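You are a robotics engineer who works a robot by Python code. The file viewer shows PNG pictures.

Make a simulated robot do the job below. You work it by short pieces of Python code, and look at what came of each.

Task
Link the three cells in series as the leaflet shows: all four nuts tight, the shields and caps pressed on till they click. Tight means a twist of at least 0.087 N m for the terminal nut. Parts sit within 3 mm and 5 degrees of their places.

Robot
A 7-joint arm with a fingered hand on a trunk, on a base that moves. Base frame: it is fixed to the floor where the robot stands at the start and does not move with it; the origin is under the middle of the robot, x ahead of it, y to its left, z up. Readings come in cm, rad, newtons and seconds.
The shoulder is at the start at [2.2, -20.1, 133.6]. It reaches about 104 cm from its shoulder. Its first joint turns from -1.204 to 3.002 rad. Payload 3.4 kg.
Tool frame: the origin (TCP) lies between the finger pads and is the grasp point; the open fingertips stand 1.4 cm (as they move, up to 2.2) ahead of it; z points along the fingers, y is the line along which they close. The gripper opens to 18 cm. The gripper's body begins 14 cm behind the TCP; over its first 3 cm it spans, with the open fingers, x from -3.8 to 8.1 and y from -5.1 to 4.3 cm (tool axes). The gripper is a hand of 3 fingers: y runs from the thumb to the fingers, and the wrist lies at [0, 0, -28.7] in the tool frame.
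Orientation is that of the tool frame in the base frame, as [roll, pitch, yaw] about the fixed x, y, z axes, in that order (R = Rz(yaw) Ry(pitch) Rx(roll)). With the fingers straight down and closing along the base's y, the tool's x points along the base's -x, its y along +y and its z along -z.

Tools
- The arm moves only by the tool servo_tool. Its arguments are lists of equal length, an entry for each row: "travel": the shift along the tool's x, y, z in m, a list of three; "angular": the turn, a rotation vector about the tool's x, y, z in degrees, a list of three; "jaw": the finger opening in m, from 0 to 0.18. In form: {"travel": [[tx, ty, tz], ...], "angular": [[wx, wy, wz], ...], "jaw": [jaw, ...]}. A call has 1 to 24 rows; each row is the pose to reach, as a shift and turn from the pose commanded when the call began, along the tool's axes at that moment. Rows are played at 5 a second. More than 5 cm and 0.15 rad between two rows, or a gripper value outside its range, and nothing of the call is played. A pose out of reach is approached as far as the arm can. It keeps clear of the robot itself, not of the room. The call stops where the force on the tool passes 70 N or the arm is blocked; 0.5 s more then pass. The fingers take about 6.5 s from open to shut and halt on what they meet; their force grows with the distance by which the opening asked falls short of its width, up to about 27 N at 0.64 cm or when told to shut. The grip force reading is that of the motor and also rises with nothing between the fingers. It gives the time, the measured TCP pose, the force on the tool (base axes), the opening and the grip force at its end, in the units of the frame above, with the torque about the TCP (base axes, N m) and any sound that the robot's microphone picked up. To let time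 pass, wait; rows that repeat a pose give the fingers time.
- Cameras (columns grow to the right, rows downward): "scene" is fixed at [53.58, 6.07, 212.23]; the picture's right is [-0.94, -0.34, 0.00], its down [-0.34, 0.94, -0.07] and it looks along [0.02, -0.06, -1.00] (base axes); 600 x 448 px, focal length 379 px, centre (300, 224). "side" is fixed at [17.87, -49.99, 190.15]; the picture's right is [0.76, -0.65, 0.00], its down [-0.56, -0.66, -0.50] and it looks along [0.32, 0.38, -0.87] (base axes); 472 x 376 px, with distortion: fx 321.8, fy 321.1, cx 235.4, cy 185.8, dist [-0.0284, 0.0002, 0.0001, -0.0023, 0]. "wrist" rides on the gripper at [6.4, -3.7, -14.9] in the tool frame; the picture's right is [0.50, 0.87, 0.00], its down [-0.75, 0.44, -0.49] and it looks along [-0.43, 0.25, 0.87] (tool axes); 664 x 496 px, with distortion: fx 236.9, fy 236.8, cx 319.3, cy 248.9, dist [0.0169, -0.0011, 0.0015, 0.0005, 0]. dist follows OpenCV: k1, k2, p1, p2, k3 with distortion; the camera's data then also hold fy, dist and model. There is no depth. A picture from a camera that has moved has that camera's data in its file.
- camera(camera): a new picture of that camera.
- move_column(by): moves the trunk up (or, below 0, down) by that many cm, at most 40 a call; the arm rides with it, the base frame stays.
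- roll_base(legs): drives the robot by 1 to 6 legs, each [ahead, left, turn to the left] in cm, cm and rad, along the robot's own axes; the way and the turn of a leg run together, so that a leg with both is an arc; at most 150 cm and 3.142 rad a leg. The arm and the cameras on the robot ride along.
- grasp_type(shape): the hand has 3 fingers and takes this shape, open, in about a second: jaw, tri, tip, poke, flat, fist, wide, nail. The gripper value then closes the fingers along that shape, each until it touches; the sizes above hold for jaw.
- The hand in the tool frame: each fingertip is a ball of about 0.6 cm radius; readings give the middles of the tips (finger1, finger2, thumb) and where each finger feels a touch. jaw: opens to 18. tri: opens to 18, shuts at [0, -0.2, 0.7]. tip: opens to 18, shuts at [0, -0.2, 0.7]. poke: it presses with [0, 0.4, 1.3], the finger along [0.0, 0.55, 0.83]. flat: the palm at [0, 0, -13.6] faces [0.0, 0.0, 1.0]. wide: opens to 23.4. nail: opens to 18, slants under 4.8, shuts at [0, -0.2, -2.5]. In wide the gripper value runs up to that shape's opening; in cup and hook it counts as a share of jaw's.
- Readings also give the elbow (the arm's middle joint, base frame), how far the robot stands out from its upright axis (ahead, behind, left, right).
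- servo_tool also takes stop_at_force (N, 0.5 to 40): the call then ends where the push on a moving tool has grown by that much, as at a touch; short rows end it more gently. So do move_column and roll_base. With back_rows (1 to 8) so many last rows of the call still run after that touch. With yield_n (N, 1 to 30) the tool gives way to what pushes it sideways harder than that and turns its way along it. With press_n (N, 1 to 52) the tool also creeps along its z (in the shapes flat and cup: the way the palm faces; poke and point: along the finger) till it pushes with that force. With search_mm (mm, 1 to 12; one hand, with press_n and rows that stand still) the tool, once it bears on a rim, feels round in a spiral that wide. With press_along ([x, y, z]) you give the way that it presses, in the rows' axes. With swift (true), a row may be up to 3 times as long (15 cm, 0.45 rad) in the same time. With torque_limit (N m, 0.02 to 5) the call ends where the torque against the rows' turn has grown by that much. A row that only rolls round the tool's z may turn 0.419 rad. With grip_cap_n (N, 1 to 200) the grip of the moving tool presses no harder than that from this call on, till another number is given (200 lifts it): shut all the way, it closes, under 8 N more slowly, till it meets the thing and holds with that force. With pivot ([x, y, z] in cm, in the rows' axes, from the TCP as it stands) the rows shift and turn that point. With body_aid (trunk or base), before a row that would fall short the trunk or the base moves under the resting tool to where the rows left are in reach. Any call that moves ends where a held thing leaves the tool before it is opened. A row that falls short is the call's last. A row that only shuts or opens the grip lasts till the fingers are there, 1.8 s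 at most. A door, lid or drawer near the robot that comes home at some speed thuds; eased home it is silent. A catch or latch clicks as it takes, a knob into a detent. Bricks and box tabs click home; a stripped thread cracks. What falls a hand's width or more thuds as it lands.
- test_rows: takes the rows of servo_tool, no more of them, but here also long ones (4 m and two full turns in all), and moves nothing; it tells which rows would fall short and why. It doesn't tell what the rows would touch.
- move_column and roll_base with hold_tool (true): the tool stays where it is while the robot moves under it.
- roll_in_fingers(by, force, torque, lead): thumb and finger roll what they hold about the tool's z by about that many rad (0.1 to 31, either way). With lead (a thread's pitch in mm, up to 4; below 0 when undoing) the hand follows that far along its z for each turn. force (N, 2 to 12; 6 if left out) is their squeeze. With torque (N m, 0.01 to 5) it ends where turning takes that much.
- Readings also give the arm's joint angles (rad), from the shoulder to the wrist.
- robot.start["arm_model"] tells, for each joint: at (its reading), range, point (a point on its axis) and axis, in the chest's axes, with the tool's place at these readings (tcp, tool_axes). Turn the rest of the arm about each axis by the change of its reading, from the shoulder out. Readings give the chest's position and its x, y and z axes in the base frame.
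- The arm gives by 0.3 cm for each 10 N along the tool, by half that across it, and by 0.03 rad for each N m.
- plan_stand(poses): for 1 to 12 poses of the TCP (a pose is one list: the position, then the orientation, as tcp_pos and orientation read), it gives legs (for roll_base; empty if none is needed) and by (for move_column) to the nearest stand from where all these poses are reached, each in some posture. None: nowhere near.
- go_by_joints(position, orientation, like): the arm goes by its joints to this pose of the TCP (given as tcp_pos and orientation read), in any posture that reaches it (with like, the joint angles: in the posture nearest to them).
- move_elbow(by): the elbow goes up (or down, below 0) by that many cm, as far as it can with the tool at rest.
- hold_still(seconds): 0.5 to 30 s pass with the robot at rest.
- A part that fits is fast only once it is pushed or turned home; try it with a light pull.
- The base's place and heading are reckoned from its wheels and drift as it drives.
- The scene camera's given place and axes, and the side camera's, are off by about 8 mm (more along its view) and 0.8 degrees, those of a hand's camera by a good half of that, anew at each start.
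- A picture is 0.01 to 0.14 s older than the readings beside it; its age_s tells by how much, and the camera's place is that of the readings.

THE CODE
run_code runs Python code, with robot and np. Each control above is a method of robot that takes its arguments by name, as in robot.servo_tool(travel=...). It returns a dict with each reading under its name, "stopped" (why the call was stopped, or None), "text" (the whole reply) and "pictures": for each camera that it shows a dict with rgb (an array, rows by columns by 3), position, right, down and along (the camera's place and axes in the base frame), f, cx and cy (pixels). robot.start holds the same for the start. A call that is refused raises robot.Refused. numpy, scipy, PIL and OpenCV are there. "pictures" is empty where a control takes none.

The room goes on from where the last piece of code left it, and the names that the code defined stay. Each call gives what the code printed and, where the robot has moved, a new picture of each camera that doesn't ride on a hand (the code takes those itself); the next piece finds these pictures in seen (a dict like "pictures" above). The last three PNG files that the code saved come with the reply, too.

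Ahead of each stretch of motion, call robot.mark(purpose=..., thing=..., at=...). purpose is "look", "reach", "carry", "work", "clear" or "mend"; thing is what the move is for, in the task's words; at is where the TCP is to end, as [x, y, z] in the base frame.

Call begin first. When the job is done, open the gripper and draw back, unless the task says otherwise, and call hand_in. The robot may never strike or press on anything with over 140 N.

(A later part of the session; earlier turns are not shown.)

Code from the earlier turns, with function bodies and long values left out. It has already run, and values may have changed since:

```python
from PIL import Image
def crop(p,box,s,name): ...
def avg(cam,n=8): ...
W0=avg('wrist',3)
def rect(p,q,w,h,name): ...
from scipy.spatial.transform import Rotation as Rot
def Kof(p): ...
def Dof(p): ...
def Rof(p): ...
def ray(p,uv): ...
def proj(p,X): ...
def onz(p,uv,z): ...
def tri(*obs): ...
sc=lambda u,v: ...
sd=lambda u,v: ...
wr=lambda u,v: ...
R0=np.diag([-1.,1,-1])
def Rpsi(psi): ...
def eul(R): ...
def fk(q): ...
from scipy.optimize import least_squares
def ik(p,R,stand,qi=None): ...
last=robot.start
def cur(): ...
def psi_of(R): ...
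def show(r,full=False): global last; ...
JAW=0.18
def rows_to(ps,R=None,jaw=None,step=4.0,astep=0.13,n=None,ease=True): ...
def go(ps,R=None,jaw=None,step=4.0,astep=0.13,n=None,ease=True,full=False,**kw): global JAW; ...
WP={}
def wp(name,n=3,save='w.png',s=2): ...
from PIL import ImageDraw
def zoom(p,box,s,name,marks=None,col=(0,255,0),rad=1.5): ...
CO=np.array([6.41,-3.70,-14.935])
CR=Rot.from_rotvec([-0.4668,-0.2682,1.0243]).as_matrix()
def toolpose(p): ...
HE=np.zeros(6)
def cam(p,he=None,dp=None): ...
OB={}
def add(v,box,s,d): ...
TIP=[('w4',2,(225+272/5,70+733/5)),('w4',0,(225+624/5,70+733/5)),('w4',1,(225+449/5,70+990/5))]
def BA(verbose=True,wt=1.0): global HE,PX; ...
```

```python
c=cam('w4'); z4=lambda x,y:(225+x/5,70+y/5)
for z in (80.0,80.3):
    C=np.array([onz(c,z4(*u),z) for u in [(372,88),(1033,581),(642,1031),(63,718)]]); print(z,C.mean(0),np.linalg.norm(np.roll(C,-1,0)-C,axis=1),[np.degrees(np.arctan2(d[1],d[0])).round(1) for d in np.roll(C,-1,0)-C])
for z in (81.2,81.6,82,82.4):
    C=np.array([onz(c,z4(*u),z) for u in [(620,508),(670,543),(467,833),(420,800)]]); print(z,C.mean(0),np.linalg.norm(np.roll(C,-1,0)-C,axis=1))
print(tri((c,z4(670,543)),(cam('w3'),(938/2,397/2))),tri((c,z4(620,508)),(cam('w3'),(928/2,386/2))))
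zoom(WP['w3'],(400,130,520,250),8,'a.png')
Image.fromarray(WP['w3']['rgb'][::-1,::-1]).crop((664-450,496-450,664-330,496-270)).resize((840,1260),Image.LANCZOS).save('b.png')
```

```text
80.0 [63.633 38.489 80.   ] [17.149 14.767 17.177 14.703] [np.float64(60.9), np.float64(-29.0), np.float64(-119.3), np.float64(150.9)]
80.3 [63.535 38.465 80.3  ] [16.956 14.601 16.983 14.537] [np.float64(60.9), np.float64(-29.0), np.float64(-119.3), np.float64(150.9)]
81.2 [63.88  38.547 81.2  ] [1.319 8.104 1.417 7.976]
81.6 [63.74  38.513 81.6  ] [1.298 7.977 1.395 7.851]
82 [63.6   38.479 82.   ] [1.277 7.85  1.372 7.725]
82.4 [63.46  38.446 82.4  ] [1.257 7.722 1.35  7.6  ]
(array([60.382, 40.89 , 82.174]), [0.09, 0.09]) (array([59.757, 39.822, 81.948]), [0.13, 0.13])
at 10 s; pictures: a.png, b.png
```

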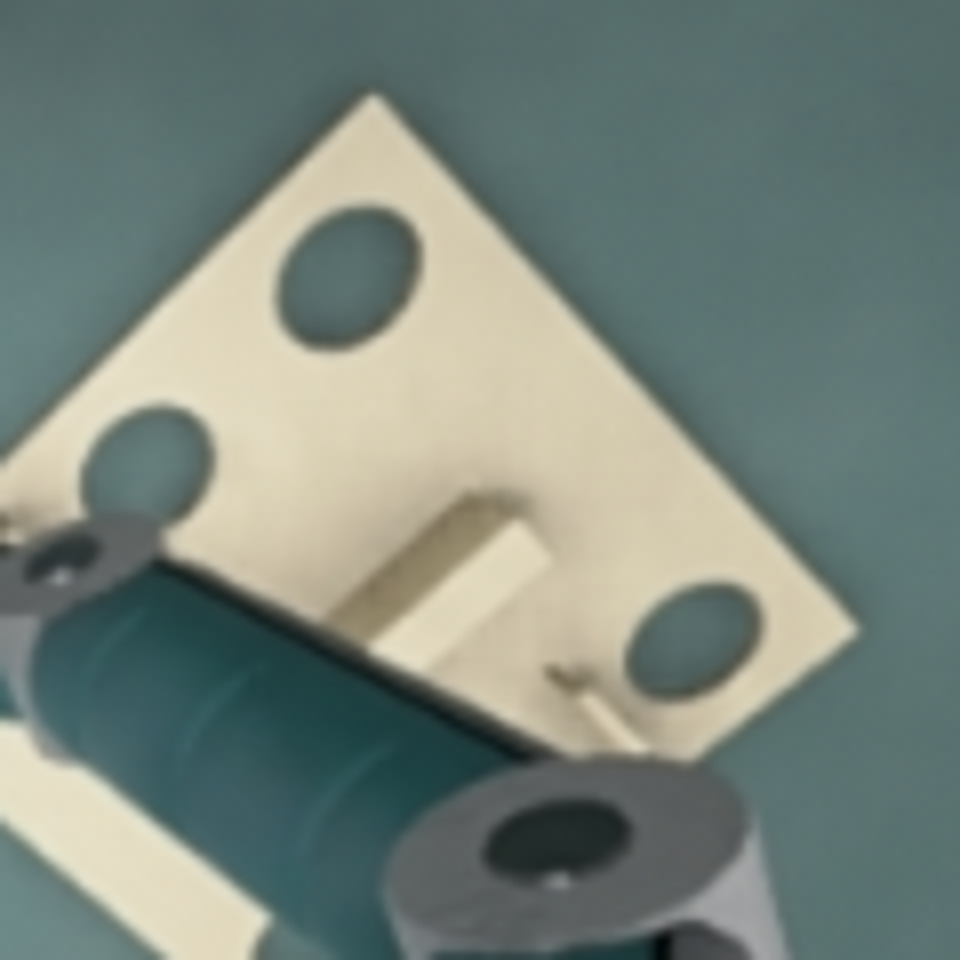

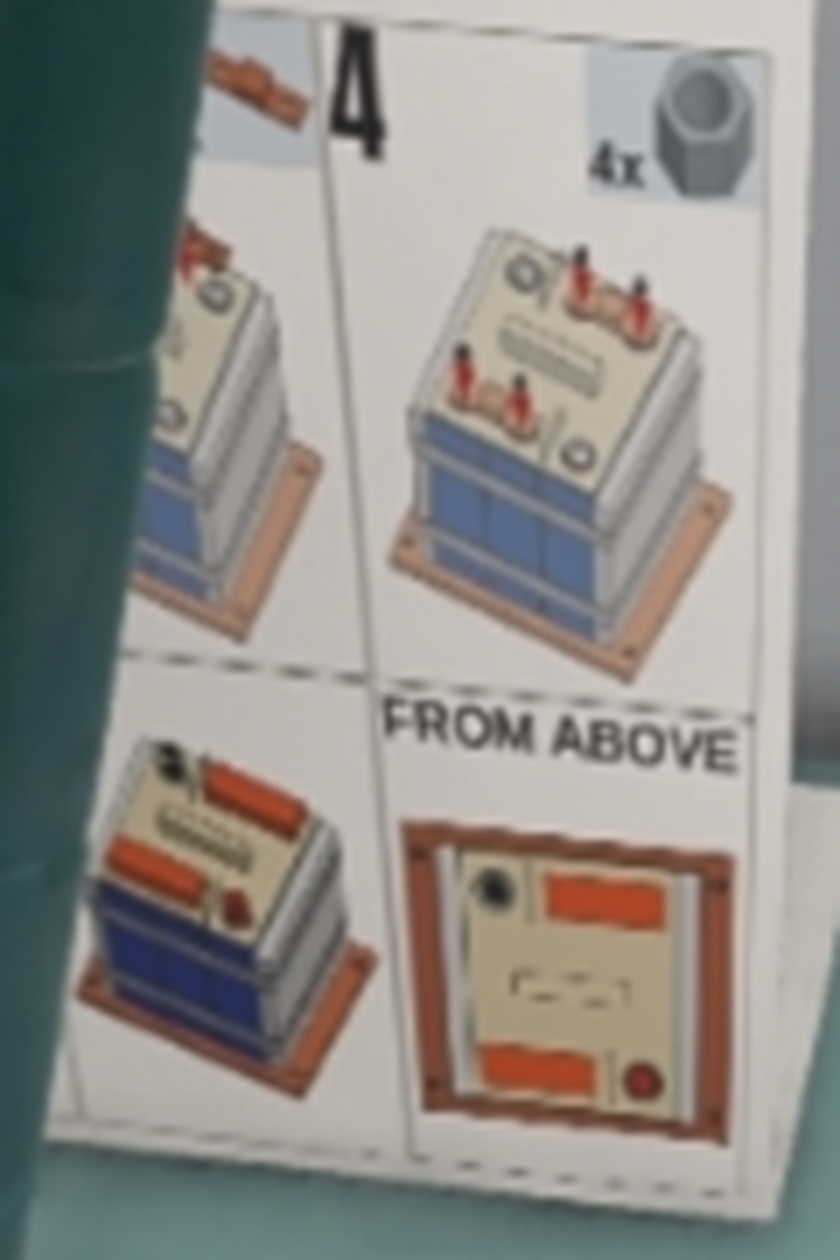

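```python
def cur():
    p=robot.camera(camera='wrist')['pictures']['wrist']; return toolpose(p)
def pose():
    t,R=cur(); print('pose',t,Rot.from_matrix(R@R0.T).as_euler('xyz',degrees=True)); return t,R
def grip(j,n=1,**kw):
    global JAW; JAW=j
    return show(robot.servo_tool(travel=[[0,0,0]]*n,angular=[[0,0,0]]*n,jaw=[j]*n,**kw))
robot.mark(purpose='reach',thing='cover plate',at=[63.75,38.84,81.95])
go([[63.7,38.75,85.5],[63.75,38.84,81.95]],Rpsi(-29.1),0.036,step=2.5); pose()
wp('w5',save='a.png')
if last['ft_force'][2]<3:
    grip(0.0,2,grip_cap_n=18); pose(); wp('w6',save='b.png')
```

```text
time: 12.0 | tcp_pos: [64.02, 39.14, 83.78] | orientation: [3.123, 0.005, 2.631] | ft_force: [-1.0, -2.4, 39.9] | torque: [0.23, -0.15, 0.02] | gripper_width: 3.9 | grasp_force: 0.1 | fingertips: [[2.07, 0.78, 0.47], [-2.07, 0.87, 0.48], [-0.01, -2.4, 0.69]] | touch: [[1.96, 0.73, 1.19], [-2.05, 0.97, 1.25], -] | joint angles: [1.173, -0.093, -1.696, 1.422, 1.171, -1.422, 0.51] | joints allow a turn about the tool's z of: [3.142, -3.491]
pose [63.85  39.077 83.743] [  1.071  -0.323 -29.259]
at 12 s; pictures: scene, side, a.png
```

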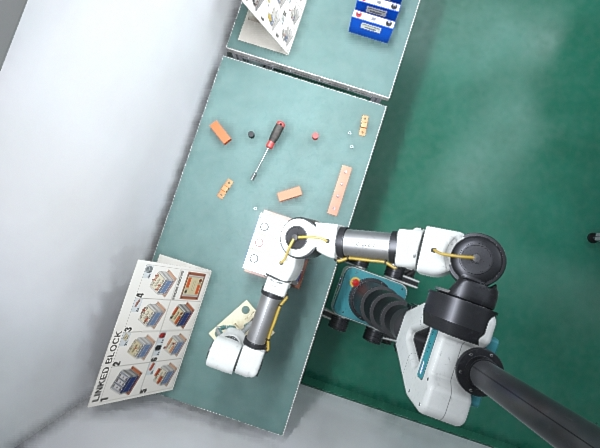

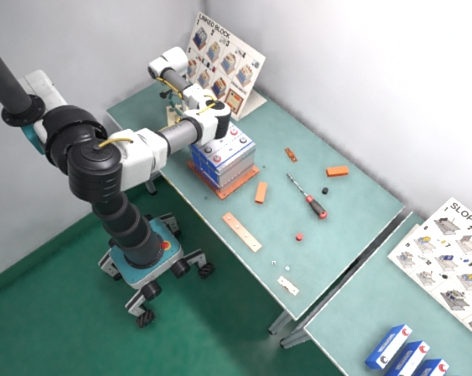

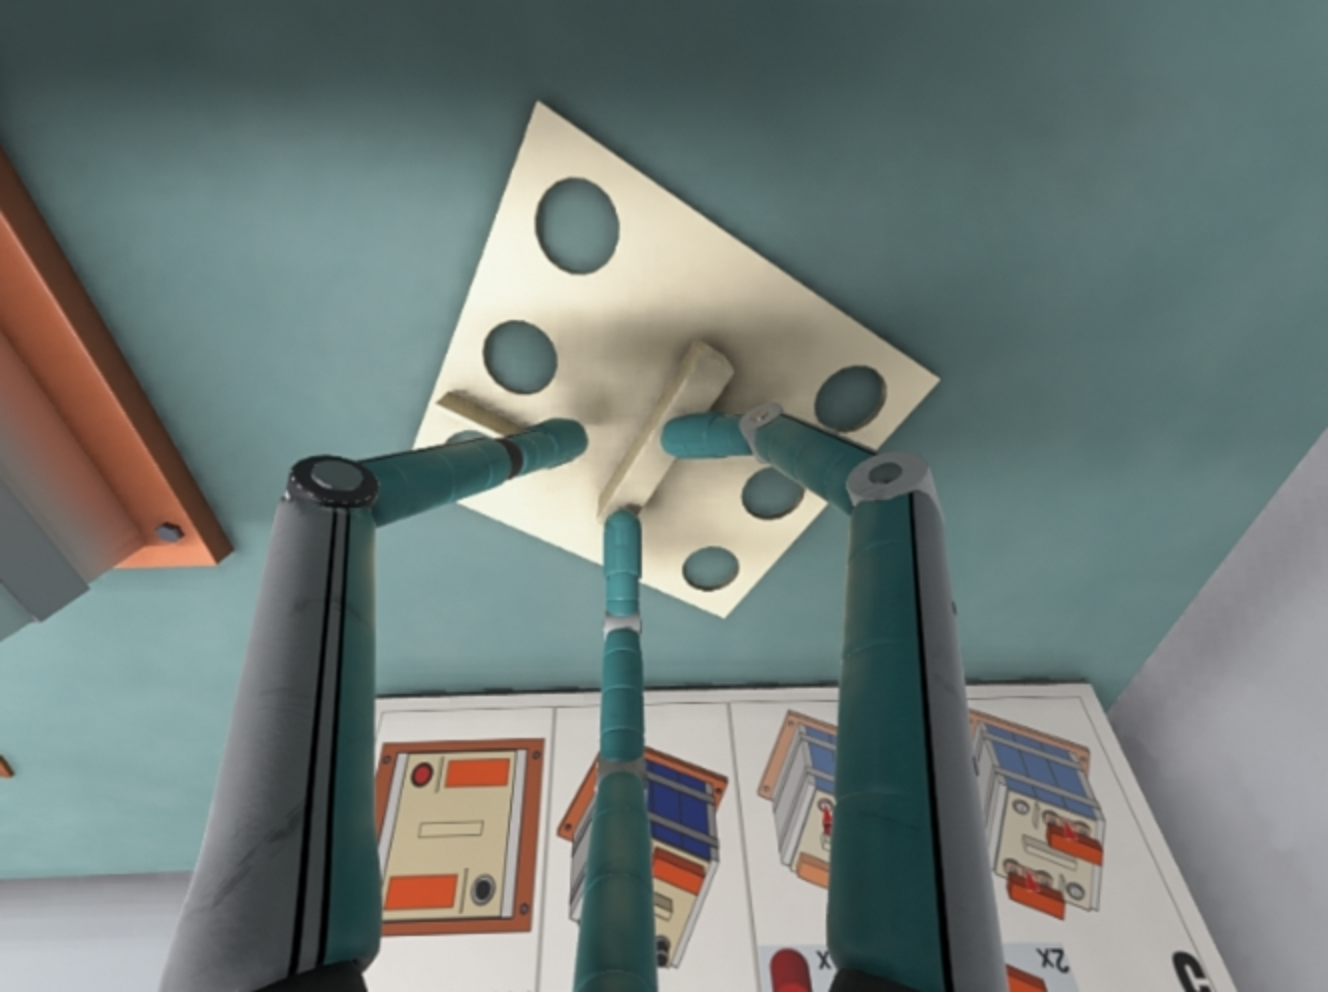

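```python
robot.mark(purpose='mend',thing='cover plate',at=[63.75,38.84,84.3])
show(robot.servo_tool(travel=[[0,0,-0.012],[0,0,-0.023]],angular=[[0,0,0]]*2,jaw=[0.05]*2)); JAW=0.05
pose(); wp('w6',save=None)
for v,n in (('w5','a.png'),('w6','b.png')):
    c=cam(v); rib=np.array([onz(cam('w4'),z4(*u),82.2) for u in [(620,508),(670,543),(467,833),(420,800)]])
    print((rib-c['T'])@c['RT'])
    zoom(c,(240,150,400,290),7,n,proj(c,np.vstack([c['T']+c['tips']@c['RT'].T,rib])),rad=3)
zoom(c,(190,40,480,320),4,'c.png',proj(c,[PX[k] for k in ('p1','p2','p3','h3','h6')]),rad=3)
```

```text
time: 13.1 | tcp_pos: [63.75, 39.05, 84.22] | orientation: [-3.139, 0.0, 2.628] | ft_force: [0.9, 0.1, 0.4] | torque: [0.02, -0.02, -0.03] | gripper_width: 5.12 | grasp_force: 0.1 | fingertips: [[2.89, 1.75, 0.84], [-2.92, 1.75, 0.86], [0.01, -3.12, 0.72]] | joint angles: [1.182, -0.087, -1.688, 1.445, 1.187, -1.452, 0.522] | joints allow a turn about the tool's z of: [2.967, -3.491]
pose [63.574 38.98  84.177] [ -0.232   0.031 -29.383]
[[ 3.856 -1.364  1.496]
 [ 3.843 -0.098  1.52 ]
 [-3.943 -0.034  1.565]
 [-3.807 -1.388  1.539]]
[[ 3.65  -1.117  1.983]
 [ 3.64   0.15   1.978]
 [-4.145  0.231  1.973]
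 [-4.013 -1.123  1.979]]
at 13 s; pictures: scene, side, a.png, b.png, c.png
```

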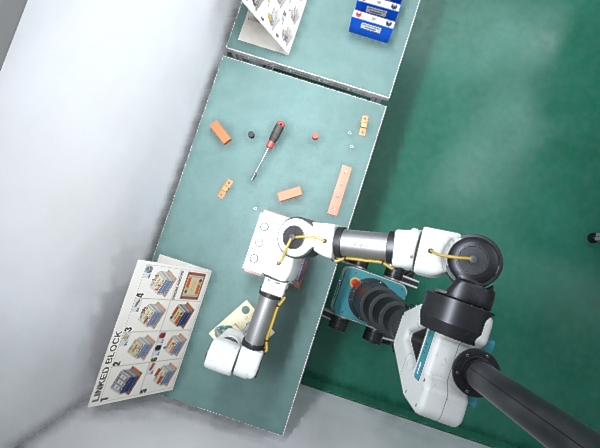

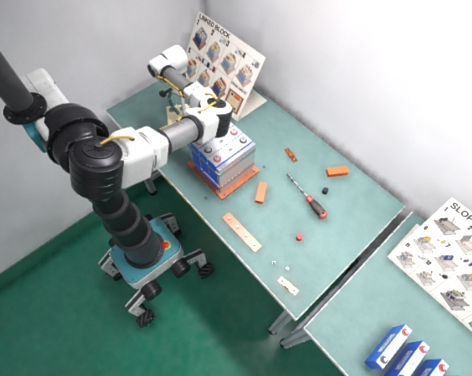

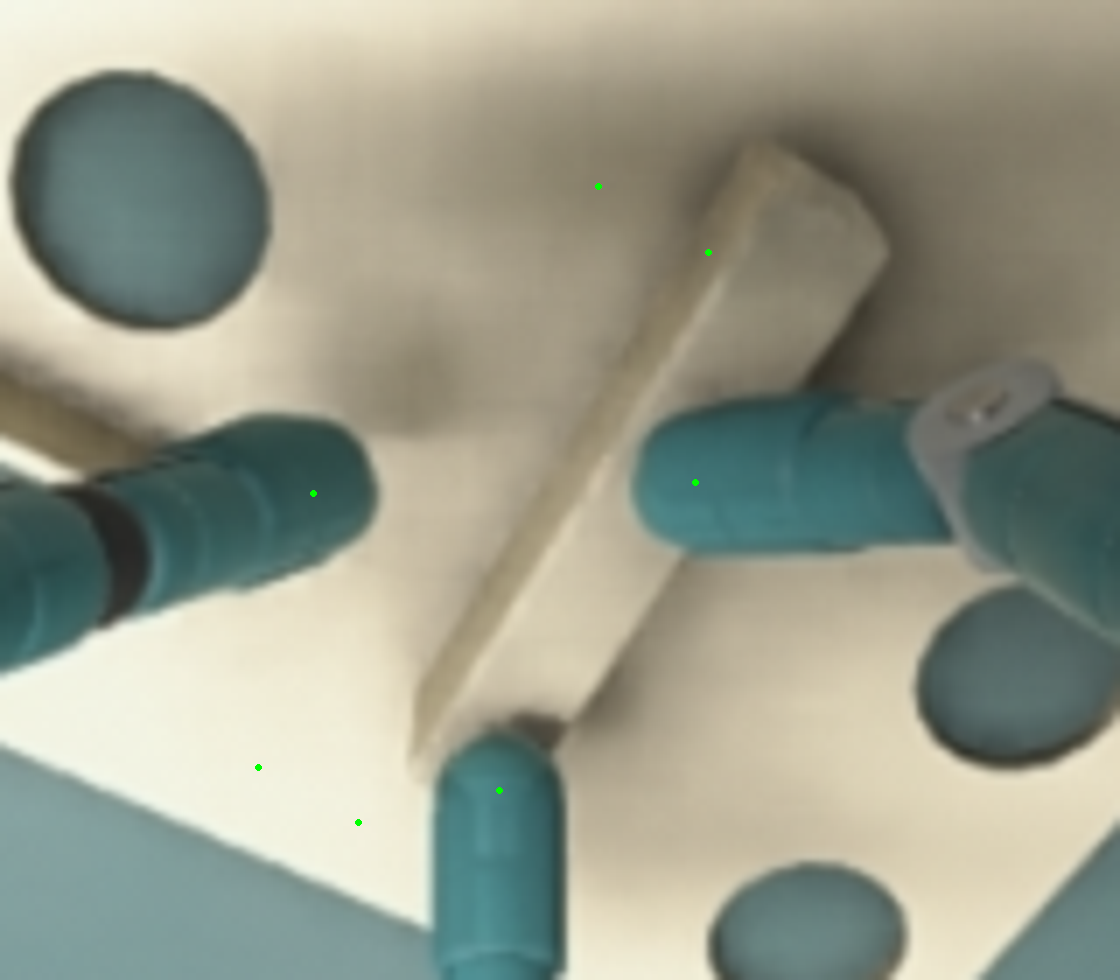

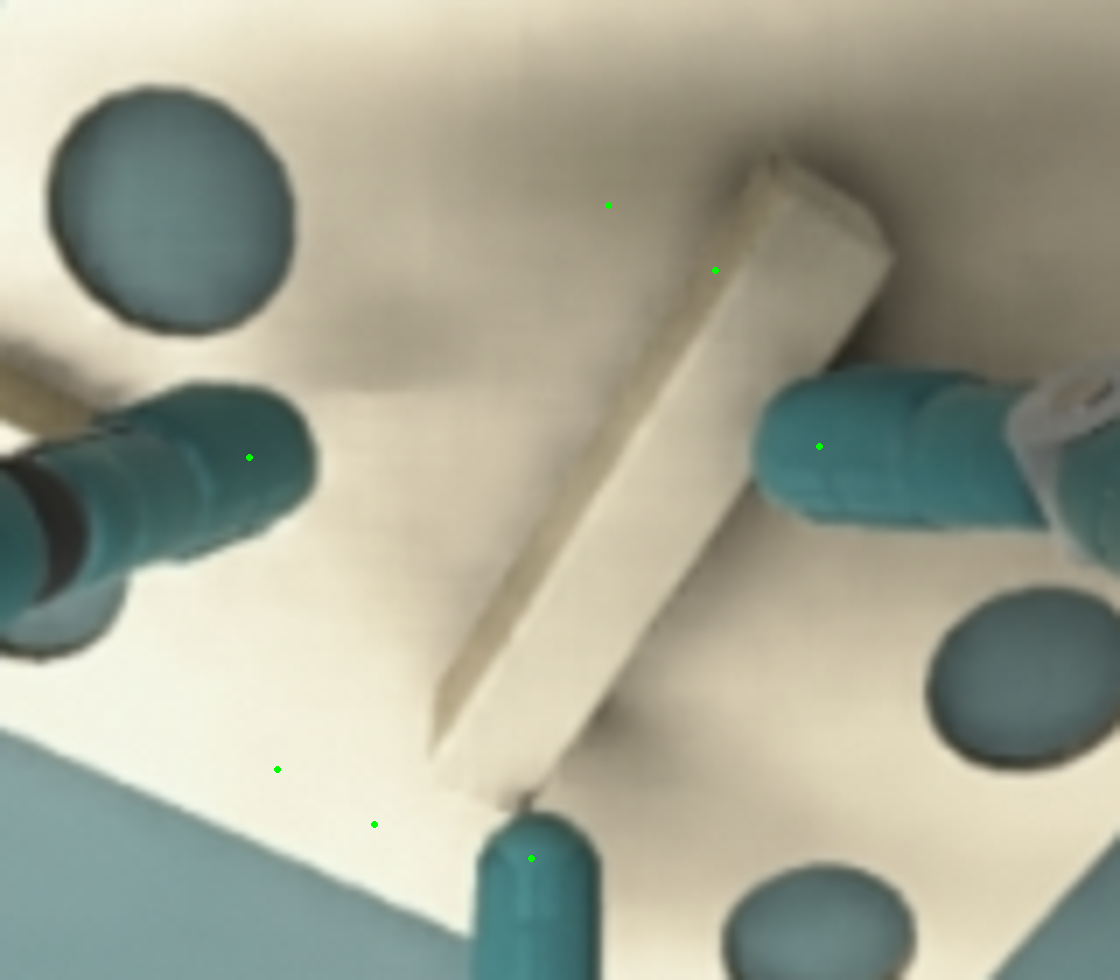

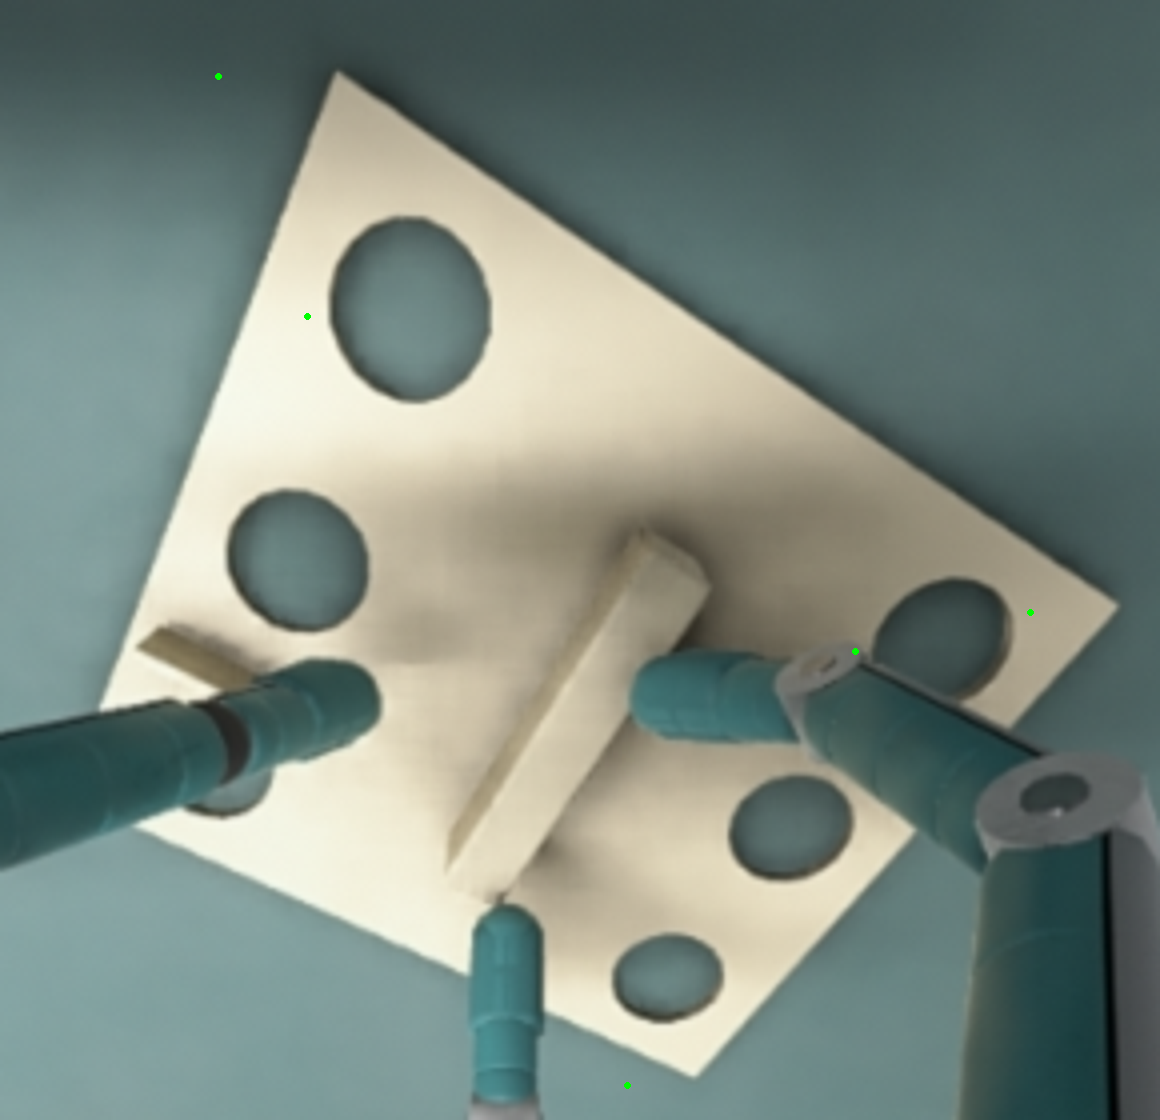

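```python
c=cam('w6'); z6=lambda x,y:(190+x/4,40+y/4)
for z in (80.3,80.5):
    C=np.array([onz(c,z6(*u),z) for u in [(336,70),(1120,605),(695,1078)]]); print(z,(C[0]+C[2])/2,np.linalg.norm(np.diff(C,axis=0),axis=1),[np.degrees(np.arctan2(d[1],d[0])).round(1) for d in np.diff(C,axis=0)])
    C=np.array([onz(c,z6(*u),z) for u in [(411,311),(298,561),(791,829),(668,979)]]); print(np.linalg.norm(np.diff(C,axis=0),axis=1),(C[0]+C[3])/2,(C[1]+C[2])/2)
print(onz(cam('w5'),(218/2,565/2),80.8),onz(cam('w3'),(663/2,456/2),80.8))
print(last['text'])
```

```text
80.3 [63.389 40.247 80.3  ] [16.822 14.513] [np.float64(61.0), np.float64(-29.0)]
[ 4.874 11.973  4.901] [63.352 40.247 80.3  ] [63.334 40.244 80.3  ]
80.5 [63.308 40.237 80.5  ] [16.641 14.357] [np.float64(61.0), np.float64(-29.0)]
[ 4.821 11.844  4.849] [63.271 40.237 80.5  ] [63.253 40.233 80.5  ]
[69.947 20.285 80.8  ] [69.983 20.17  80.8  ]
time: 13.1
tcp_pos: [63.75, 39.05, 84.22]
orientation: [-3.139, 0.0, 2.628]
ft_force: [0.9, 0.1, 0.4]
torque: [0.02, -0.02, -0.03]
gripper_width: 5.12
grasp_force: 0.1
shape: jaw
fingertips: [[2.89, 1.75, 0.84], [-2.92, 1.75, 0.86], [0.01, -3.12, 0.72]]
joint angles: [1.182, -0.087, -1.688, 1.445, 1.187, -1.452, 0.522]
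elbow: [54.13, 3.95, 118.8]
joints allow a turn about the tool's z of: [2.967, -3.491]
trunk travel left (down, up): [-44.2, 10.1]
robot x, y, heading: [17.11, 17.56, -0.002]
stands out: [54.4, 28.7, 28.5, 27.1]
chest position: [17.56, 17.29, 133.59]
chest axes: [[1.0, 0.0004, -0.0086], [-0.0003, 1.0, 0.0008], [0.0086, -0.0008, 1.0]]
at 13 s; pictures: none, as the robot has not moved
```

```python
robot.mark(purpose='reach',thing='cover plate',at=[63.68,40.63,82.2])
go([63.68,40.63,84.3],Rpsi(-29.0),0.042,n=2); t,_=pose()
if np.linalg.norm(t[:2]-[63.68,40.63])<0.3:
    r=go([63.68,40.63,82.2],Rpsi(-29.0),n=3,stop_at_force=5); pose(); wp('w7',save='a.png')
    if not r['stopped']:
        grip(0.0,1,grip_cap_n=18); pose(); wp('w8',save='b.png')
```

```text
time: 14.1 | tcp_pos: [63.91, 40.61, 84.29] | orientation: [3.138, 0.003, 2.638] | ft_force: [0.3, 0.1, 0.9] | torque: [-0.02, -0.03, 0.04] | gripper_width: 4.27 | grasp_force: 0.0 | fingertips: [[2.37, 1.46, 0.68], [-2.35, 1.43, 0.64], [0.01, -2.69, 0.73]] | joint angles: [1.182, -0.131, -1.686, 1.395, 1.185, -1.449, 0.508] | joints allow a turn about the tool's z of: [2.967, -3.491]
pose [63.762 40.473 84.261] [  0.071  -0.279 -28.893]
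time: 15.4 | tcp_pos: [63.83, 40.84, 82.42] | orientation: [-3.138, -0.003, 2.638] | ft_force: [-0.8, 0.1, -0.4] | torque: [-0.01, -0.01, 0.01] | gripper_width: 4.26 | grasp_force: 0.1 | fingertips: [[2.37, 1.46, 0.68], [-2.35, 1.43, 0.64], [0.01, -2.69, 0.73]] | joint angles: [1.154, -0.147, -1.702, 1.344, 1.175, -1.424, 0.482] | joints allow a turn about the tool's z of: [2.967, -3.491]
pose [63.667 40.717 82.199] [ -0.2     0.122 -28.78 ]
time: 17.8 | tcp_pos: [63.79, 40.76, 82.27] | orientation: [-3.14, -0.003, 2.638] | ft_force: [-0.8, 0.6, -0.8] | mean force: [0.05, 0.12, 0.04] | torque: [-0.02, 0.01, -0.02] | gripper_width: 1.53 | grasp_force: 17.7 | fingertips: [[0.27, 0.28, 0.61], [-0.39, 0.25, 0.64], [-0.03, -1.8, 0.65]] | touch: [-, -, [0.04, -1.39, 0.6]] | joint angles: [1.152, -0.147, -1.702, 1.346, 1.173, -1.422, 0.483] | joints allow a turn about the tool's z of: [2.967, -3.491]
pose [63.734 40.788 82.282] [ -0.114   0.138 -28.782]
at 18 s; pictures: scene, side, a.png, b.png
```

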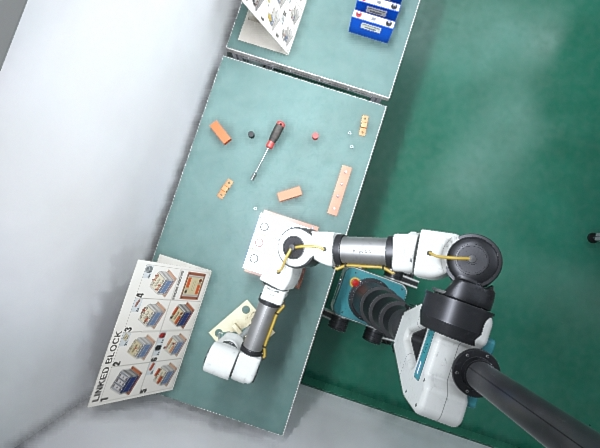

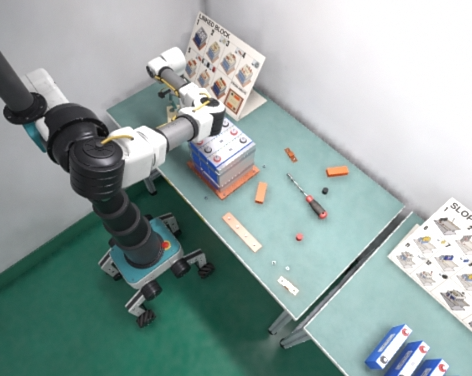

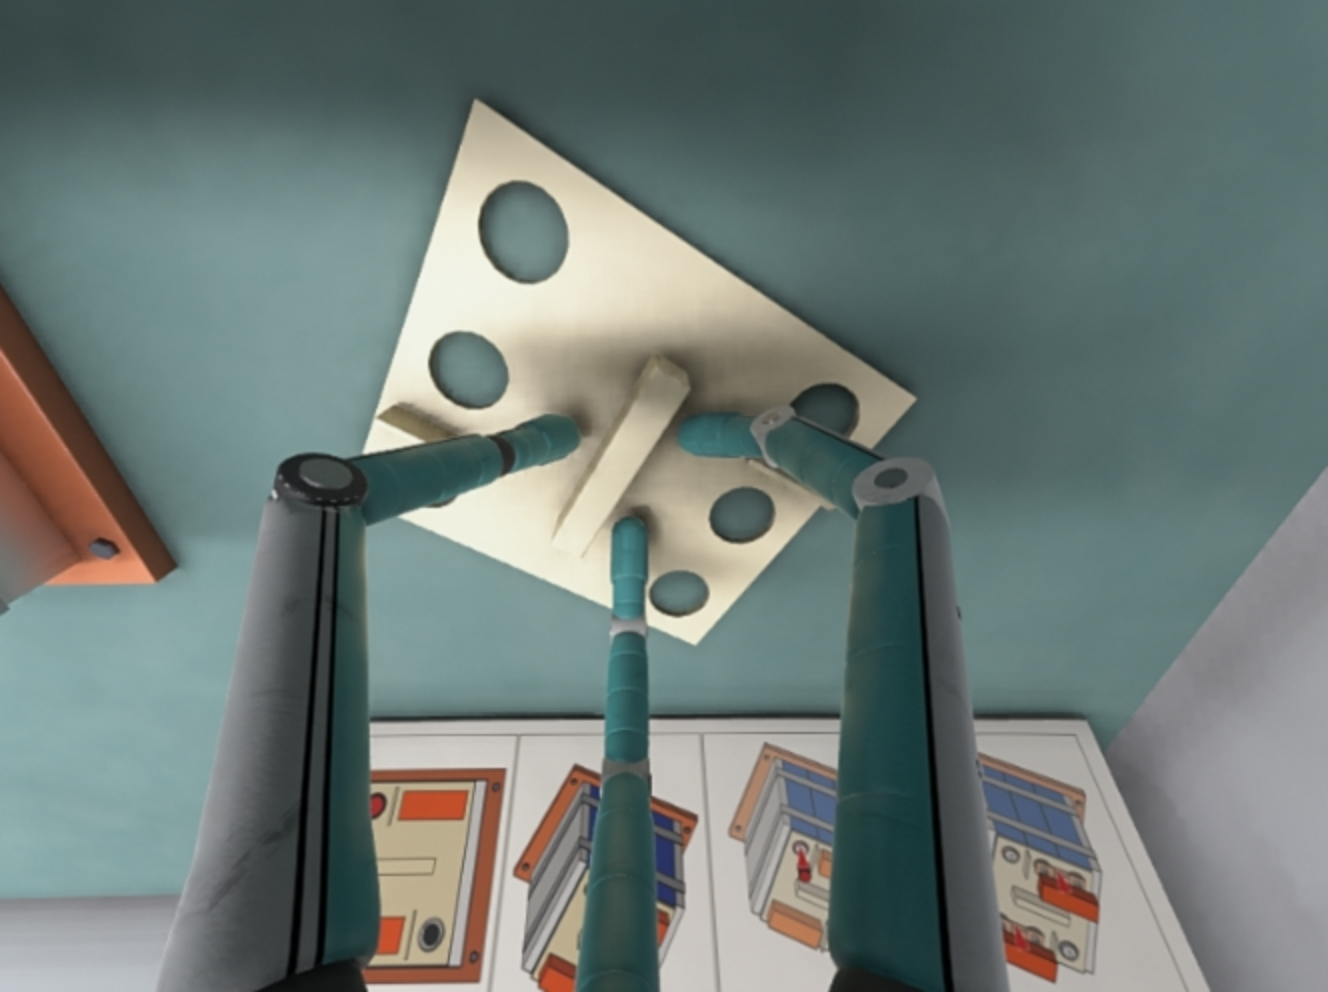

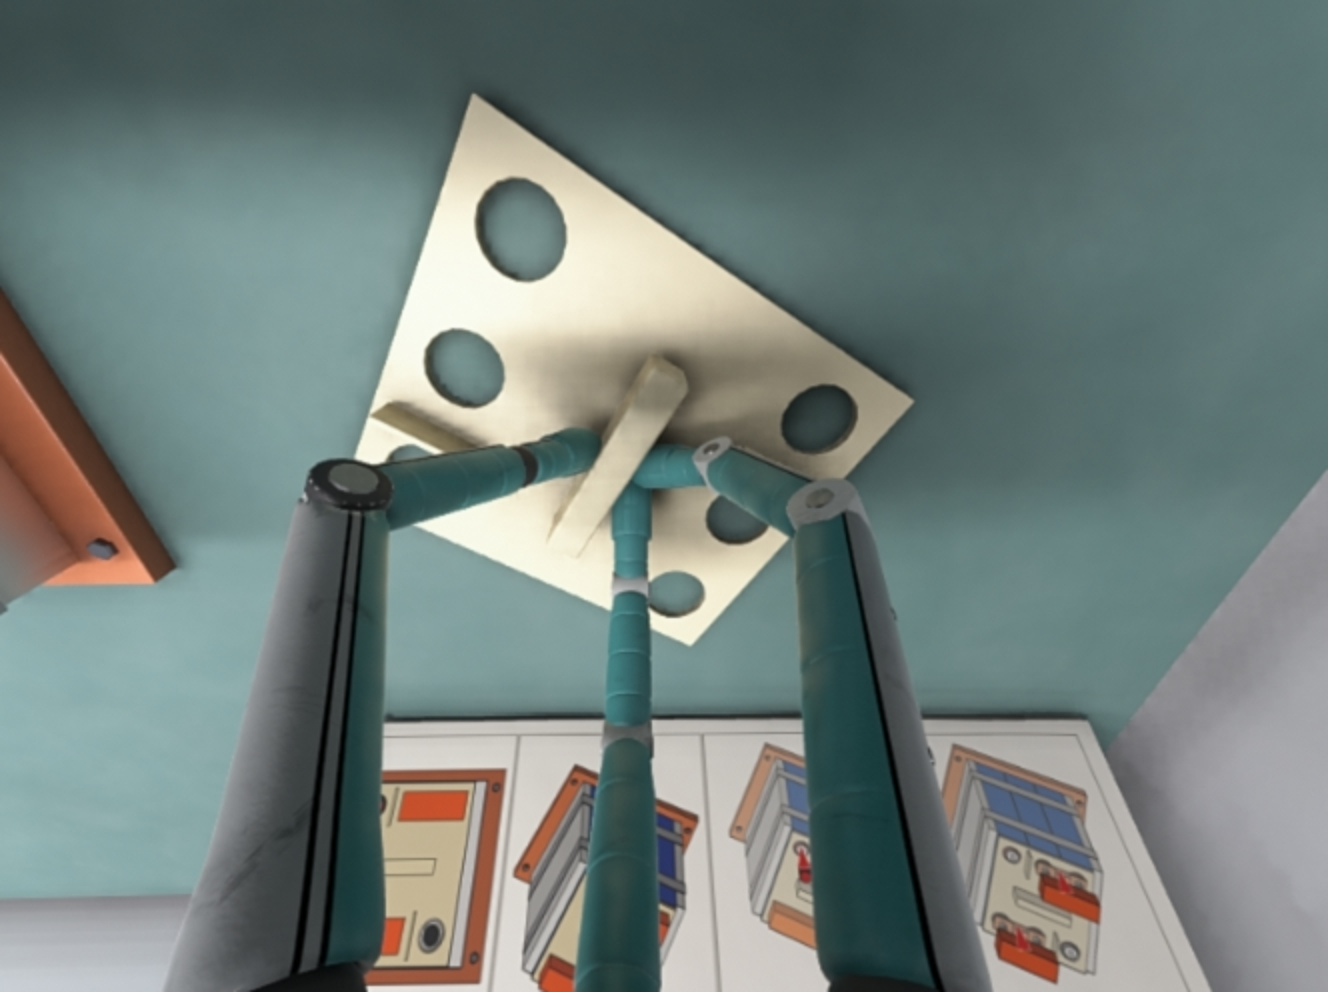

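```python
def cur():
    p=robot.camera(camera='wrist')['pictures']['wrist']; t,R=toolpose(p)
    t2,R2=np.array(last['tcp_pos'],float),Rot.from_euler('xyz',last['orientation']).as_matrix()
    return (t+t2)/2,Rot.from_matrix([R,R2]).mean().as_matrix()
robot.mark(purpose='carry',thing='cover plate',at=[61.2,8.7,99.8])
r=go([[63.6,40.5,88],[63,38.5,99]],Rpsi(-40),step=3.0); wp('w9',save='a.png')
if not r['stopped'] and r['gripper_width']>0.9:
    go([[62.5,33,104.5],[61.8,21,106],[61.2,8.7,104]],Rpsi(-88.1),step=3.2); pose(); wp('w10',save='b.png')
```

```text
time: 19.9 | tcp_pos: [63.06, 38.45, 99.09] | orientation: [3.136, -0.003, 2.435] | ft_force: [0.1, 0.2, -0.4] | torque: [-0.04, -0.02, 0.01] | gripper_width: 1.53 | grasp_force: 18.0 | fingertips: [[0.27, 0.28, 0.61], [-0.39, 0.25, 0.64], [-0.03, -1.8, 0.65]] | touch: [-, -, [0.03, -1.38, 0.58]] | joint angles: [1.339, -0.042, -1.489, 1.651, 1.335, -1.674, 0.805] | joints allow a turn about the tool's z of: [2.269, -3.84]
time: 23.0 | tcp_pos: [61.11, 8.63, 103.91] | orientation: [-3.138, 0.0, 1.606] | ft_force: [0.0, -0.2, -1.2] | torque: [-0.01, 0.04, 0.0] | gripper_width: 1.53 | grasp_force: 18.3 | fingertips: [[0.35, 0.48, 0.58], [-0.39, 0.25, 0.64], [-0.03, -1.8, 0.65]] | touch: [-, -, [0.03, -1.4, 0.56]] | joint angles: [1.37, 0.721, -1.365, 2.276, 1.496, -1.726, 1.496] | joints allow a turn about the tool's z of: [1.571, -4.363]
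pose [ 61.016   8.56  103.923] [ -0.248  -0.084 -87.968]
at 23 s; pictures: scene, side, a.png, b.png
```

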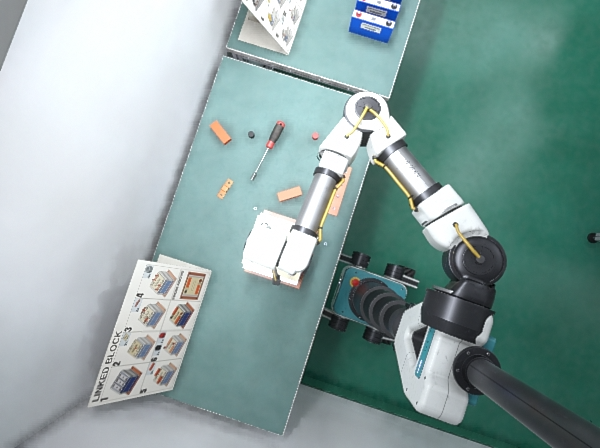

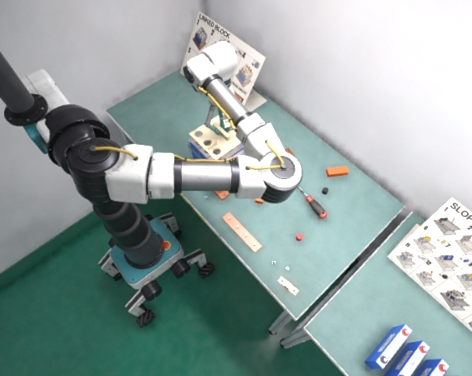

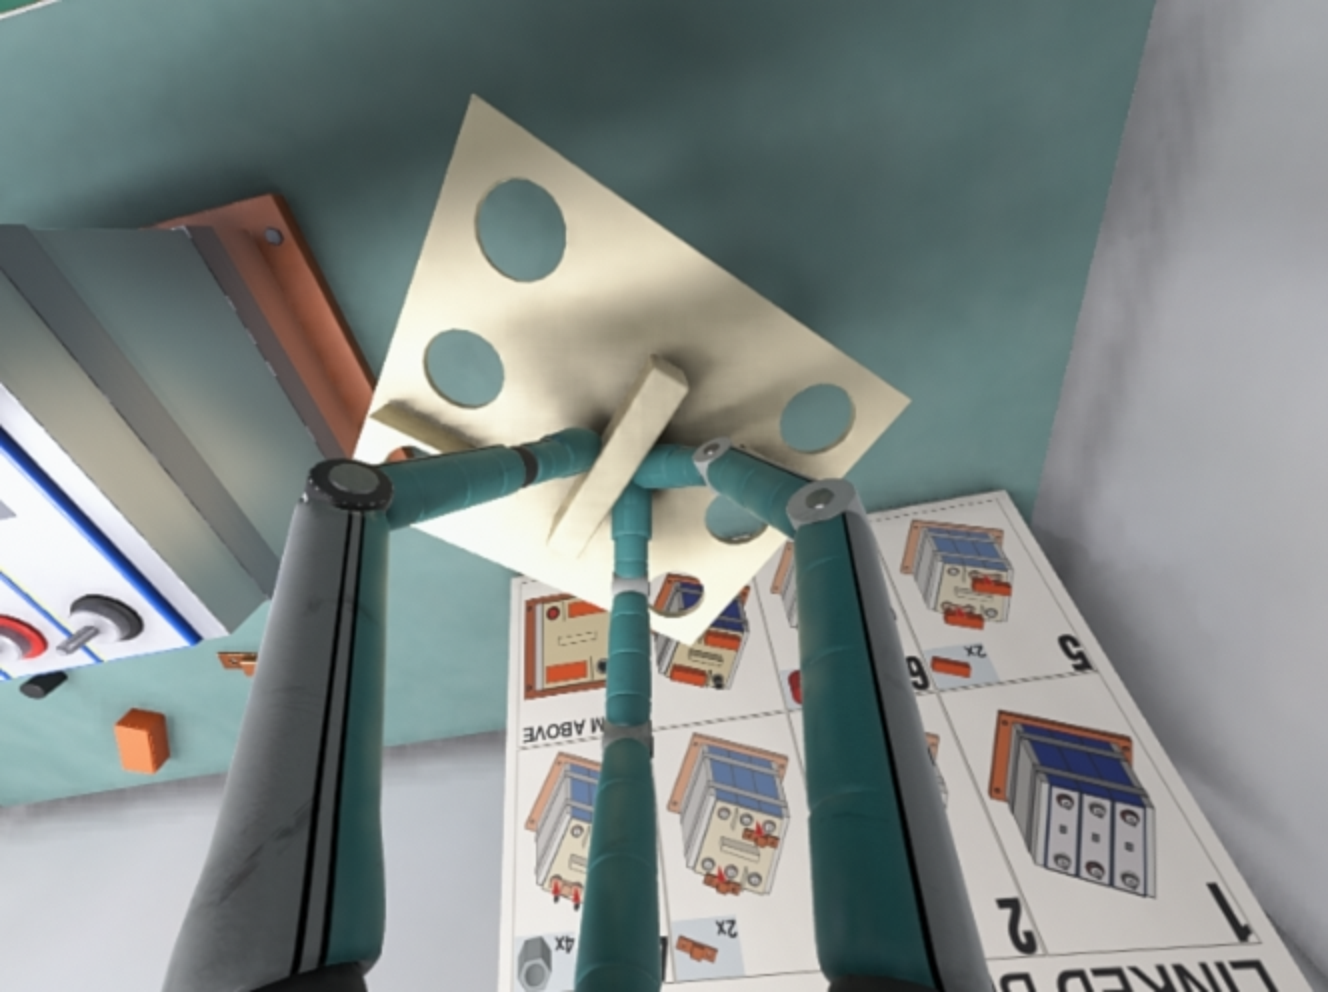

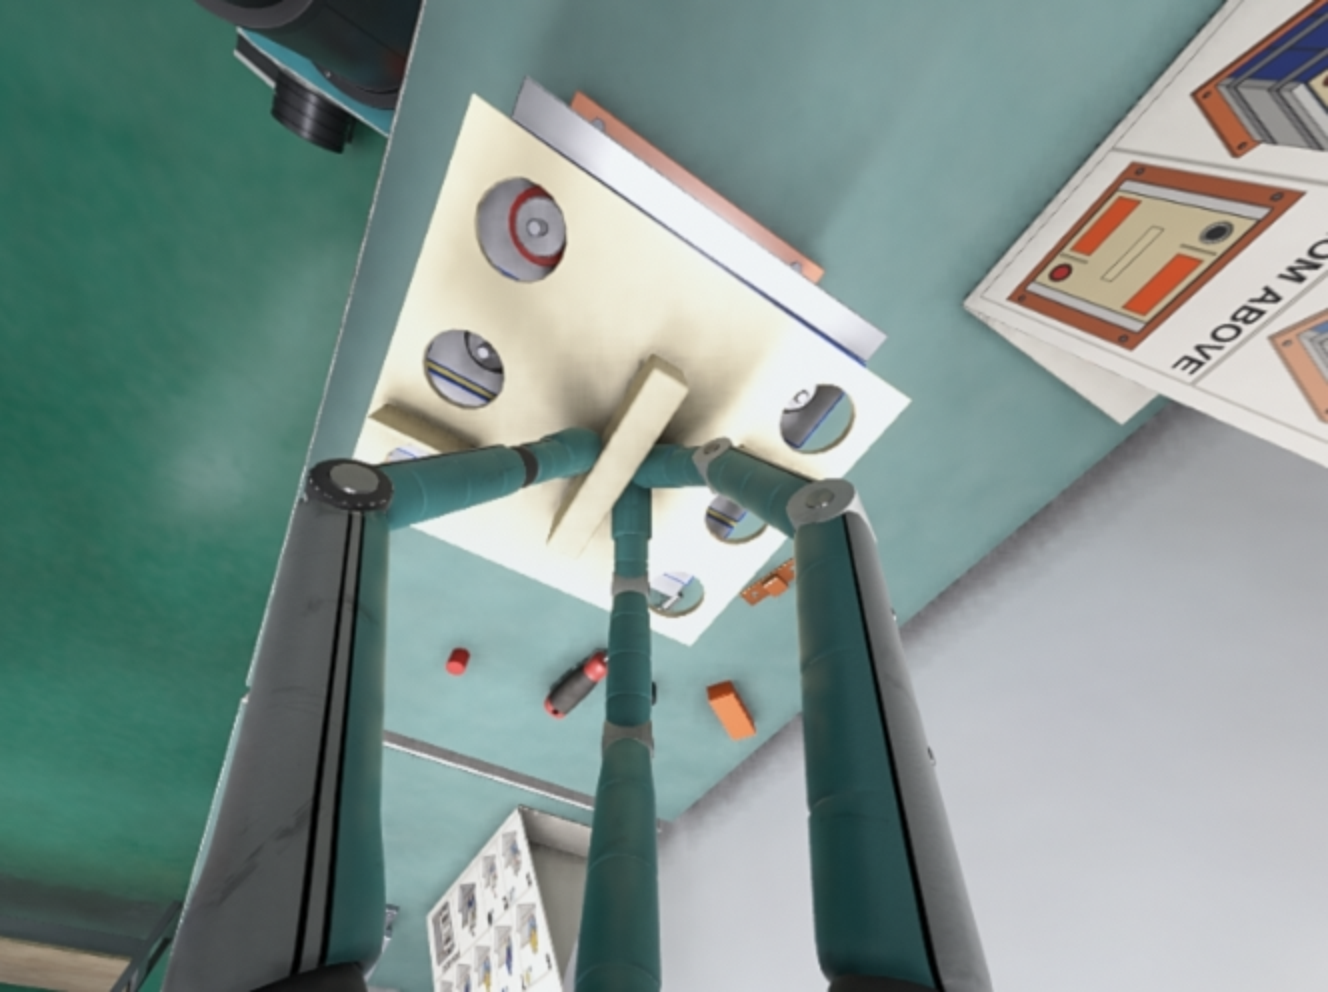

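```python
def pnp(c,M,U,x0):
    M=np.array(M,float);U=np.array(U,float)
    f=lambda x:(proj(c,x[:3]+Rot.from_euler('xyz',x[3:],degrees=True).apply(M))-U).ravel()
    s=least_squares(f,x0); return s.x,np.sqrt(np.mean(s.fun**2))
c=cam('w10')
M=[(-8.575,7.375,0),(8.575,7.375,0),(8.575,-7.375,0),(-6.15,5,0),(-6.15,0,0),(6.15,5,0)]
U=np.array([(473,94),(911,401),(690,646),(521,231),(464,369),(817,418)])/2
print(pnp(c,M,U,[60.5,8.6,101.7,0,0,2]))
for k,u in dict(NL=(535,229),NM=(483,353),FL=(803,399)).items(): print(k,onz(c,np.array(u)/2,99.2))
print(PX['sNR'],PX['sFM'],PX['sFL'],onz(cam('w3'),(130+832/5,70+329/5),99.2))
zoom(c,(200,30,470,330),4,'a.png',proj(c,[PX[k] for k in ('sFL','sFM','bNL','red','l2a')]))
```

```text
(array([ 60.275,   8.233, 101.548,  -1.19 ,   0.495,   1.194]), np.float64(0.49026529852118284))
NL [54.026 13.141 99.2  ]
NM [54.137  8.107 99.2  ]
FL [66.304 13.487 99.2  ]
[54.565  3.431 99.378] [66.595  8.85  99.119] [66.422 13.864 99.087] [54.207 13.463 99.2  ]
at 23 s; pictures: a.png
```

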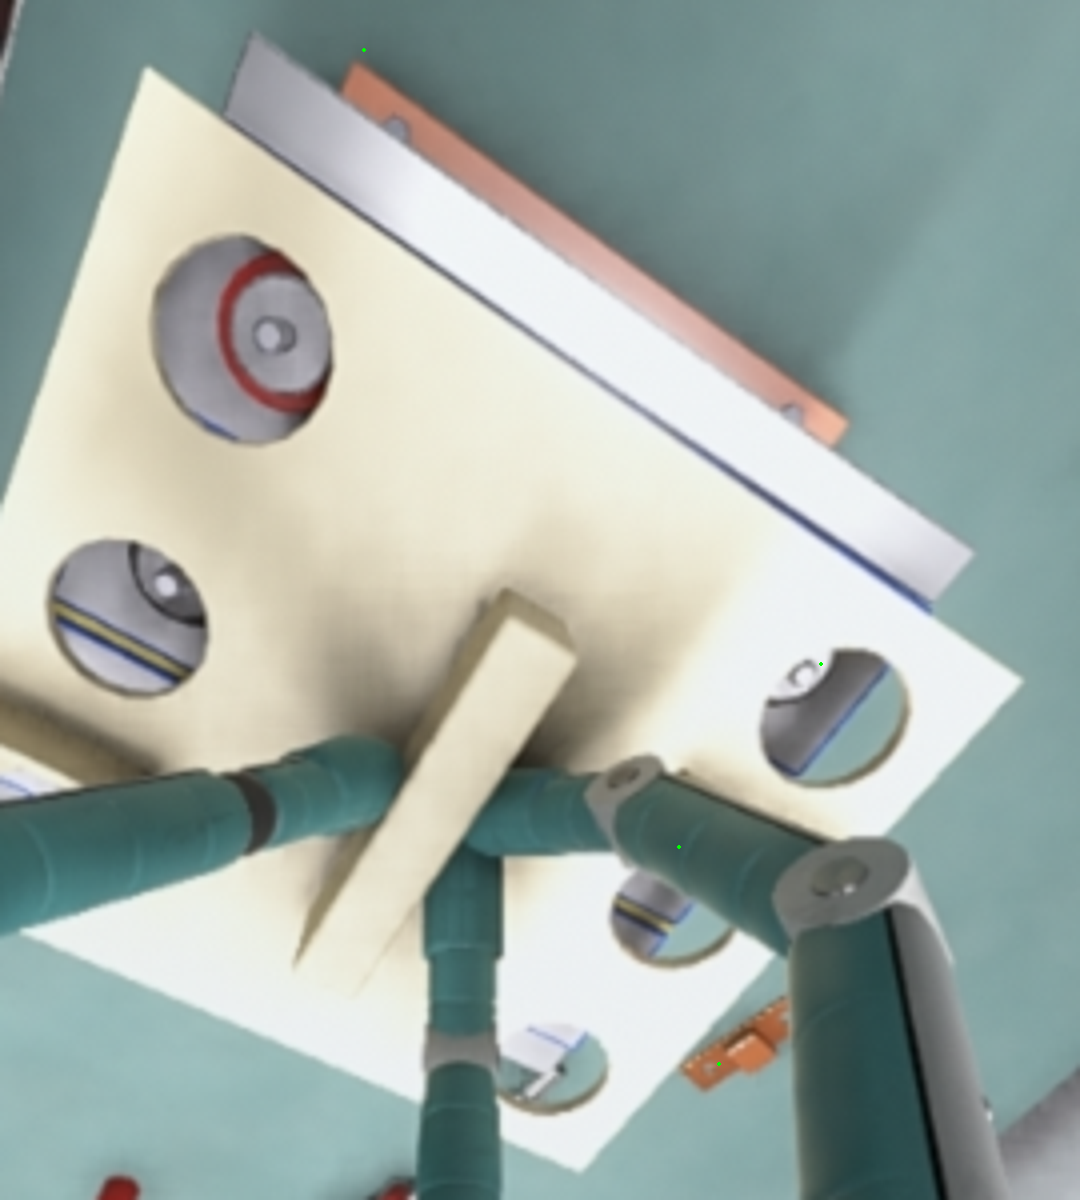

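```python
def rel(d,rot=(0,0,0),**kw):
    t,R=cur(); d=np.atleast_2d(d)
    global cur_
    rw=rows_rel(d,rot,R,kw.pop('jaw',None),kw.pop('n',1))
    r=robot.servo_tool(**rw,**kw)
    global JAW; JAW=rw['jaw'][-1]
    return show(r)
def rows_rel(d,rot,R,jaw,n):
    if len(d)==1: d=np.outer(np.arange(1,n+1)/n,d[0])
    n=len(d); a=np.array(rot,float)@R
    return dict(travel=(np.array(d,float)@R/100).tolist(),angular=[a.tolist()]*n,jaw=[JAW if jaw is None else jaw]*n)
r=rel([[0,0.04,-1],[0,0.04,-2],[0,0.04,-3],[0,0.04,-3.5],[0,0.04,-3.8],[0,0.04,-4.1],[0,0.04,-4.3],[0,0.04,-4.5]],rot=(0.8,-0.3,0.5),stop_at_force=4); pose(); wp('w11',save=None); zoom(WP['w11'],(170,30,470,330),4,'a.png')
```

```text
time: 25.5 | tcp_pos: [61.18, 8.6, 100.36] | orientation: [3.142, -0.01, 1.617] | ft_force: [0.1, -0.1, -0.1] | torque: [0.0, 0.0, -0.02] | gripper_width: 1.54 | grasp_force: 18.4 | fingertips: [[0.24, 0.31, 0.58], [-0.39, 0.25, 0.64], [-0.03, -1.8, 0.65]] | touch: [-, -, [-0.02, -1.4, 0.61]] | joint angles: [1.304, 0.73, -1.407, 2.267, 1.398, -1.677, 1.466] | joints allow a turn about the tool's z of: [1.571, -4.363] | stopped in row 7: the force on the tool changed by as much as was asked; the commanded pose now lies on the row's line, as far along as the tool got
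pose [ 61.154   8.554 100.32 ] [  0.037   0.563 -87.323]
at 26 s; pictures: scene, side, a.png
```

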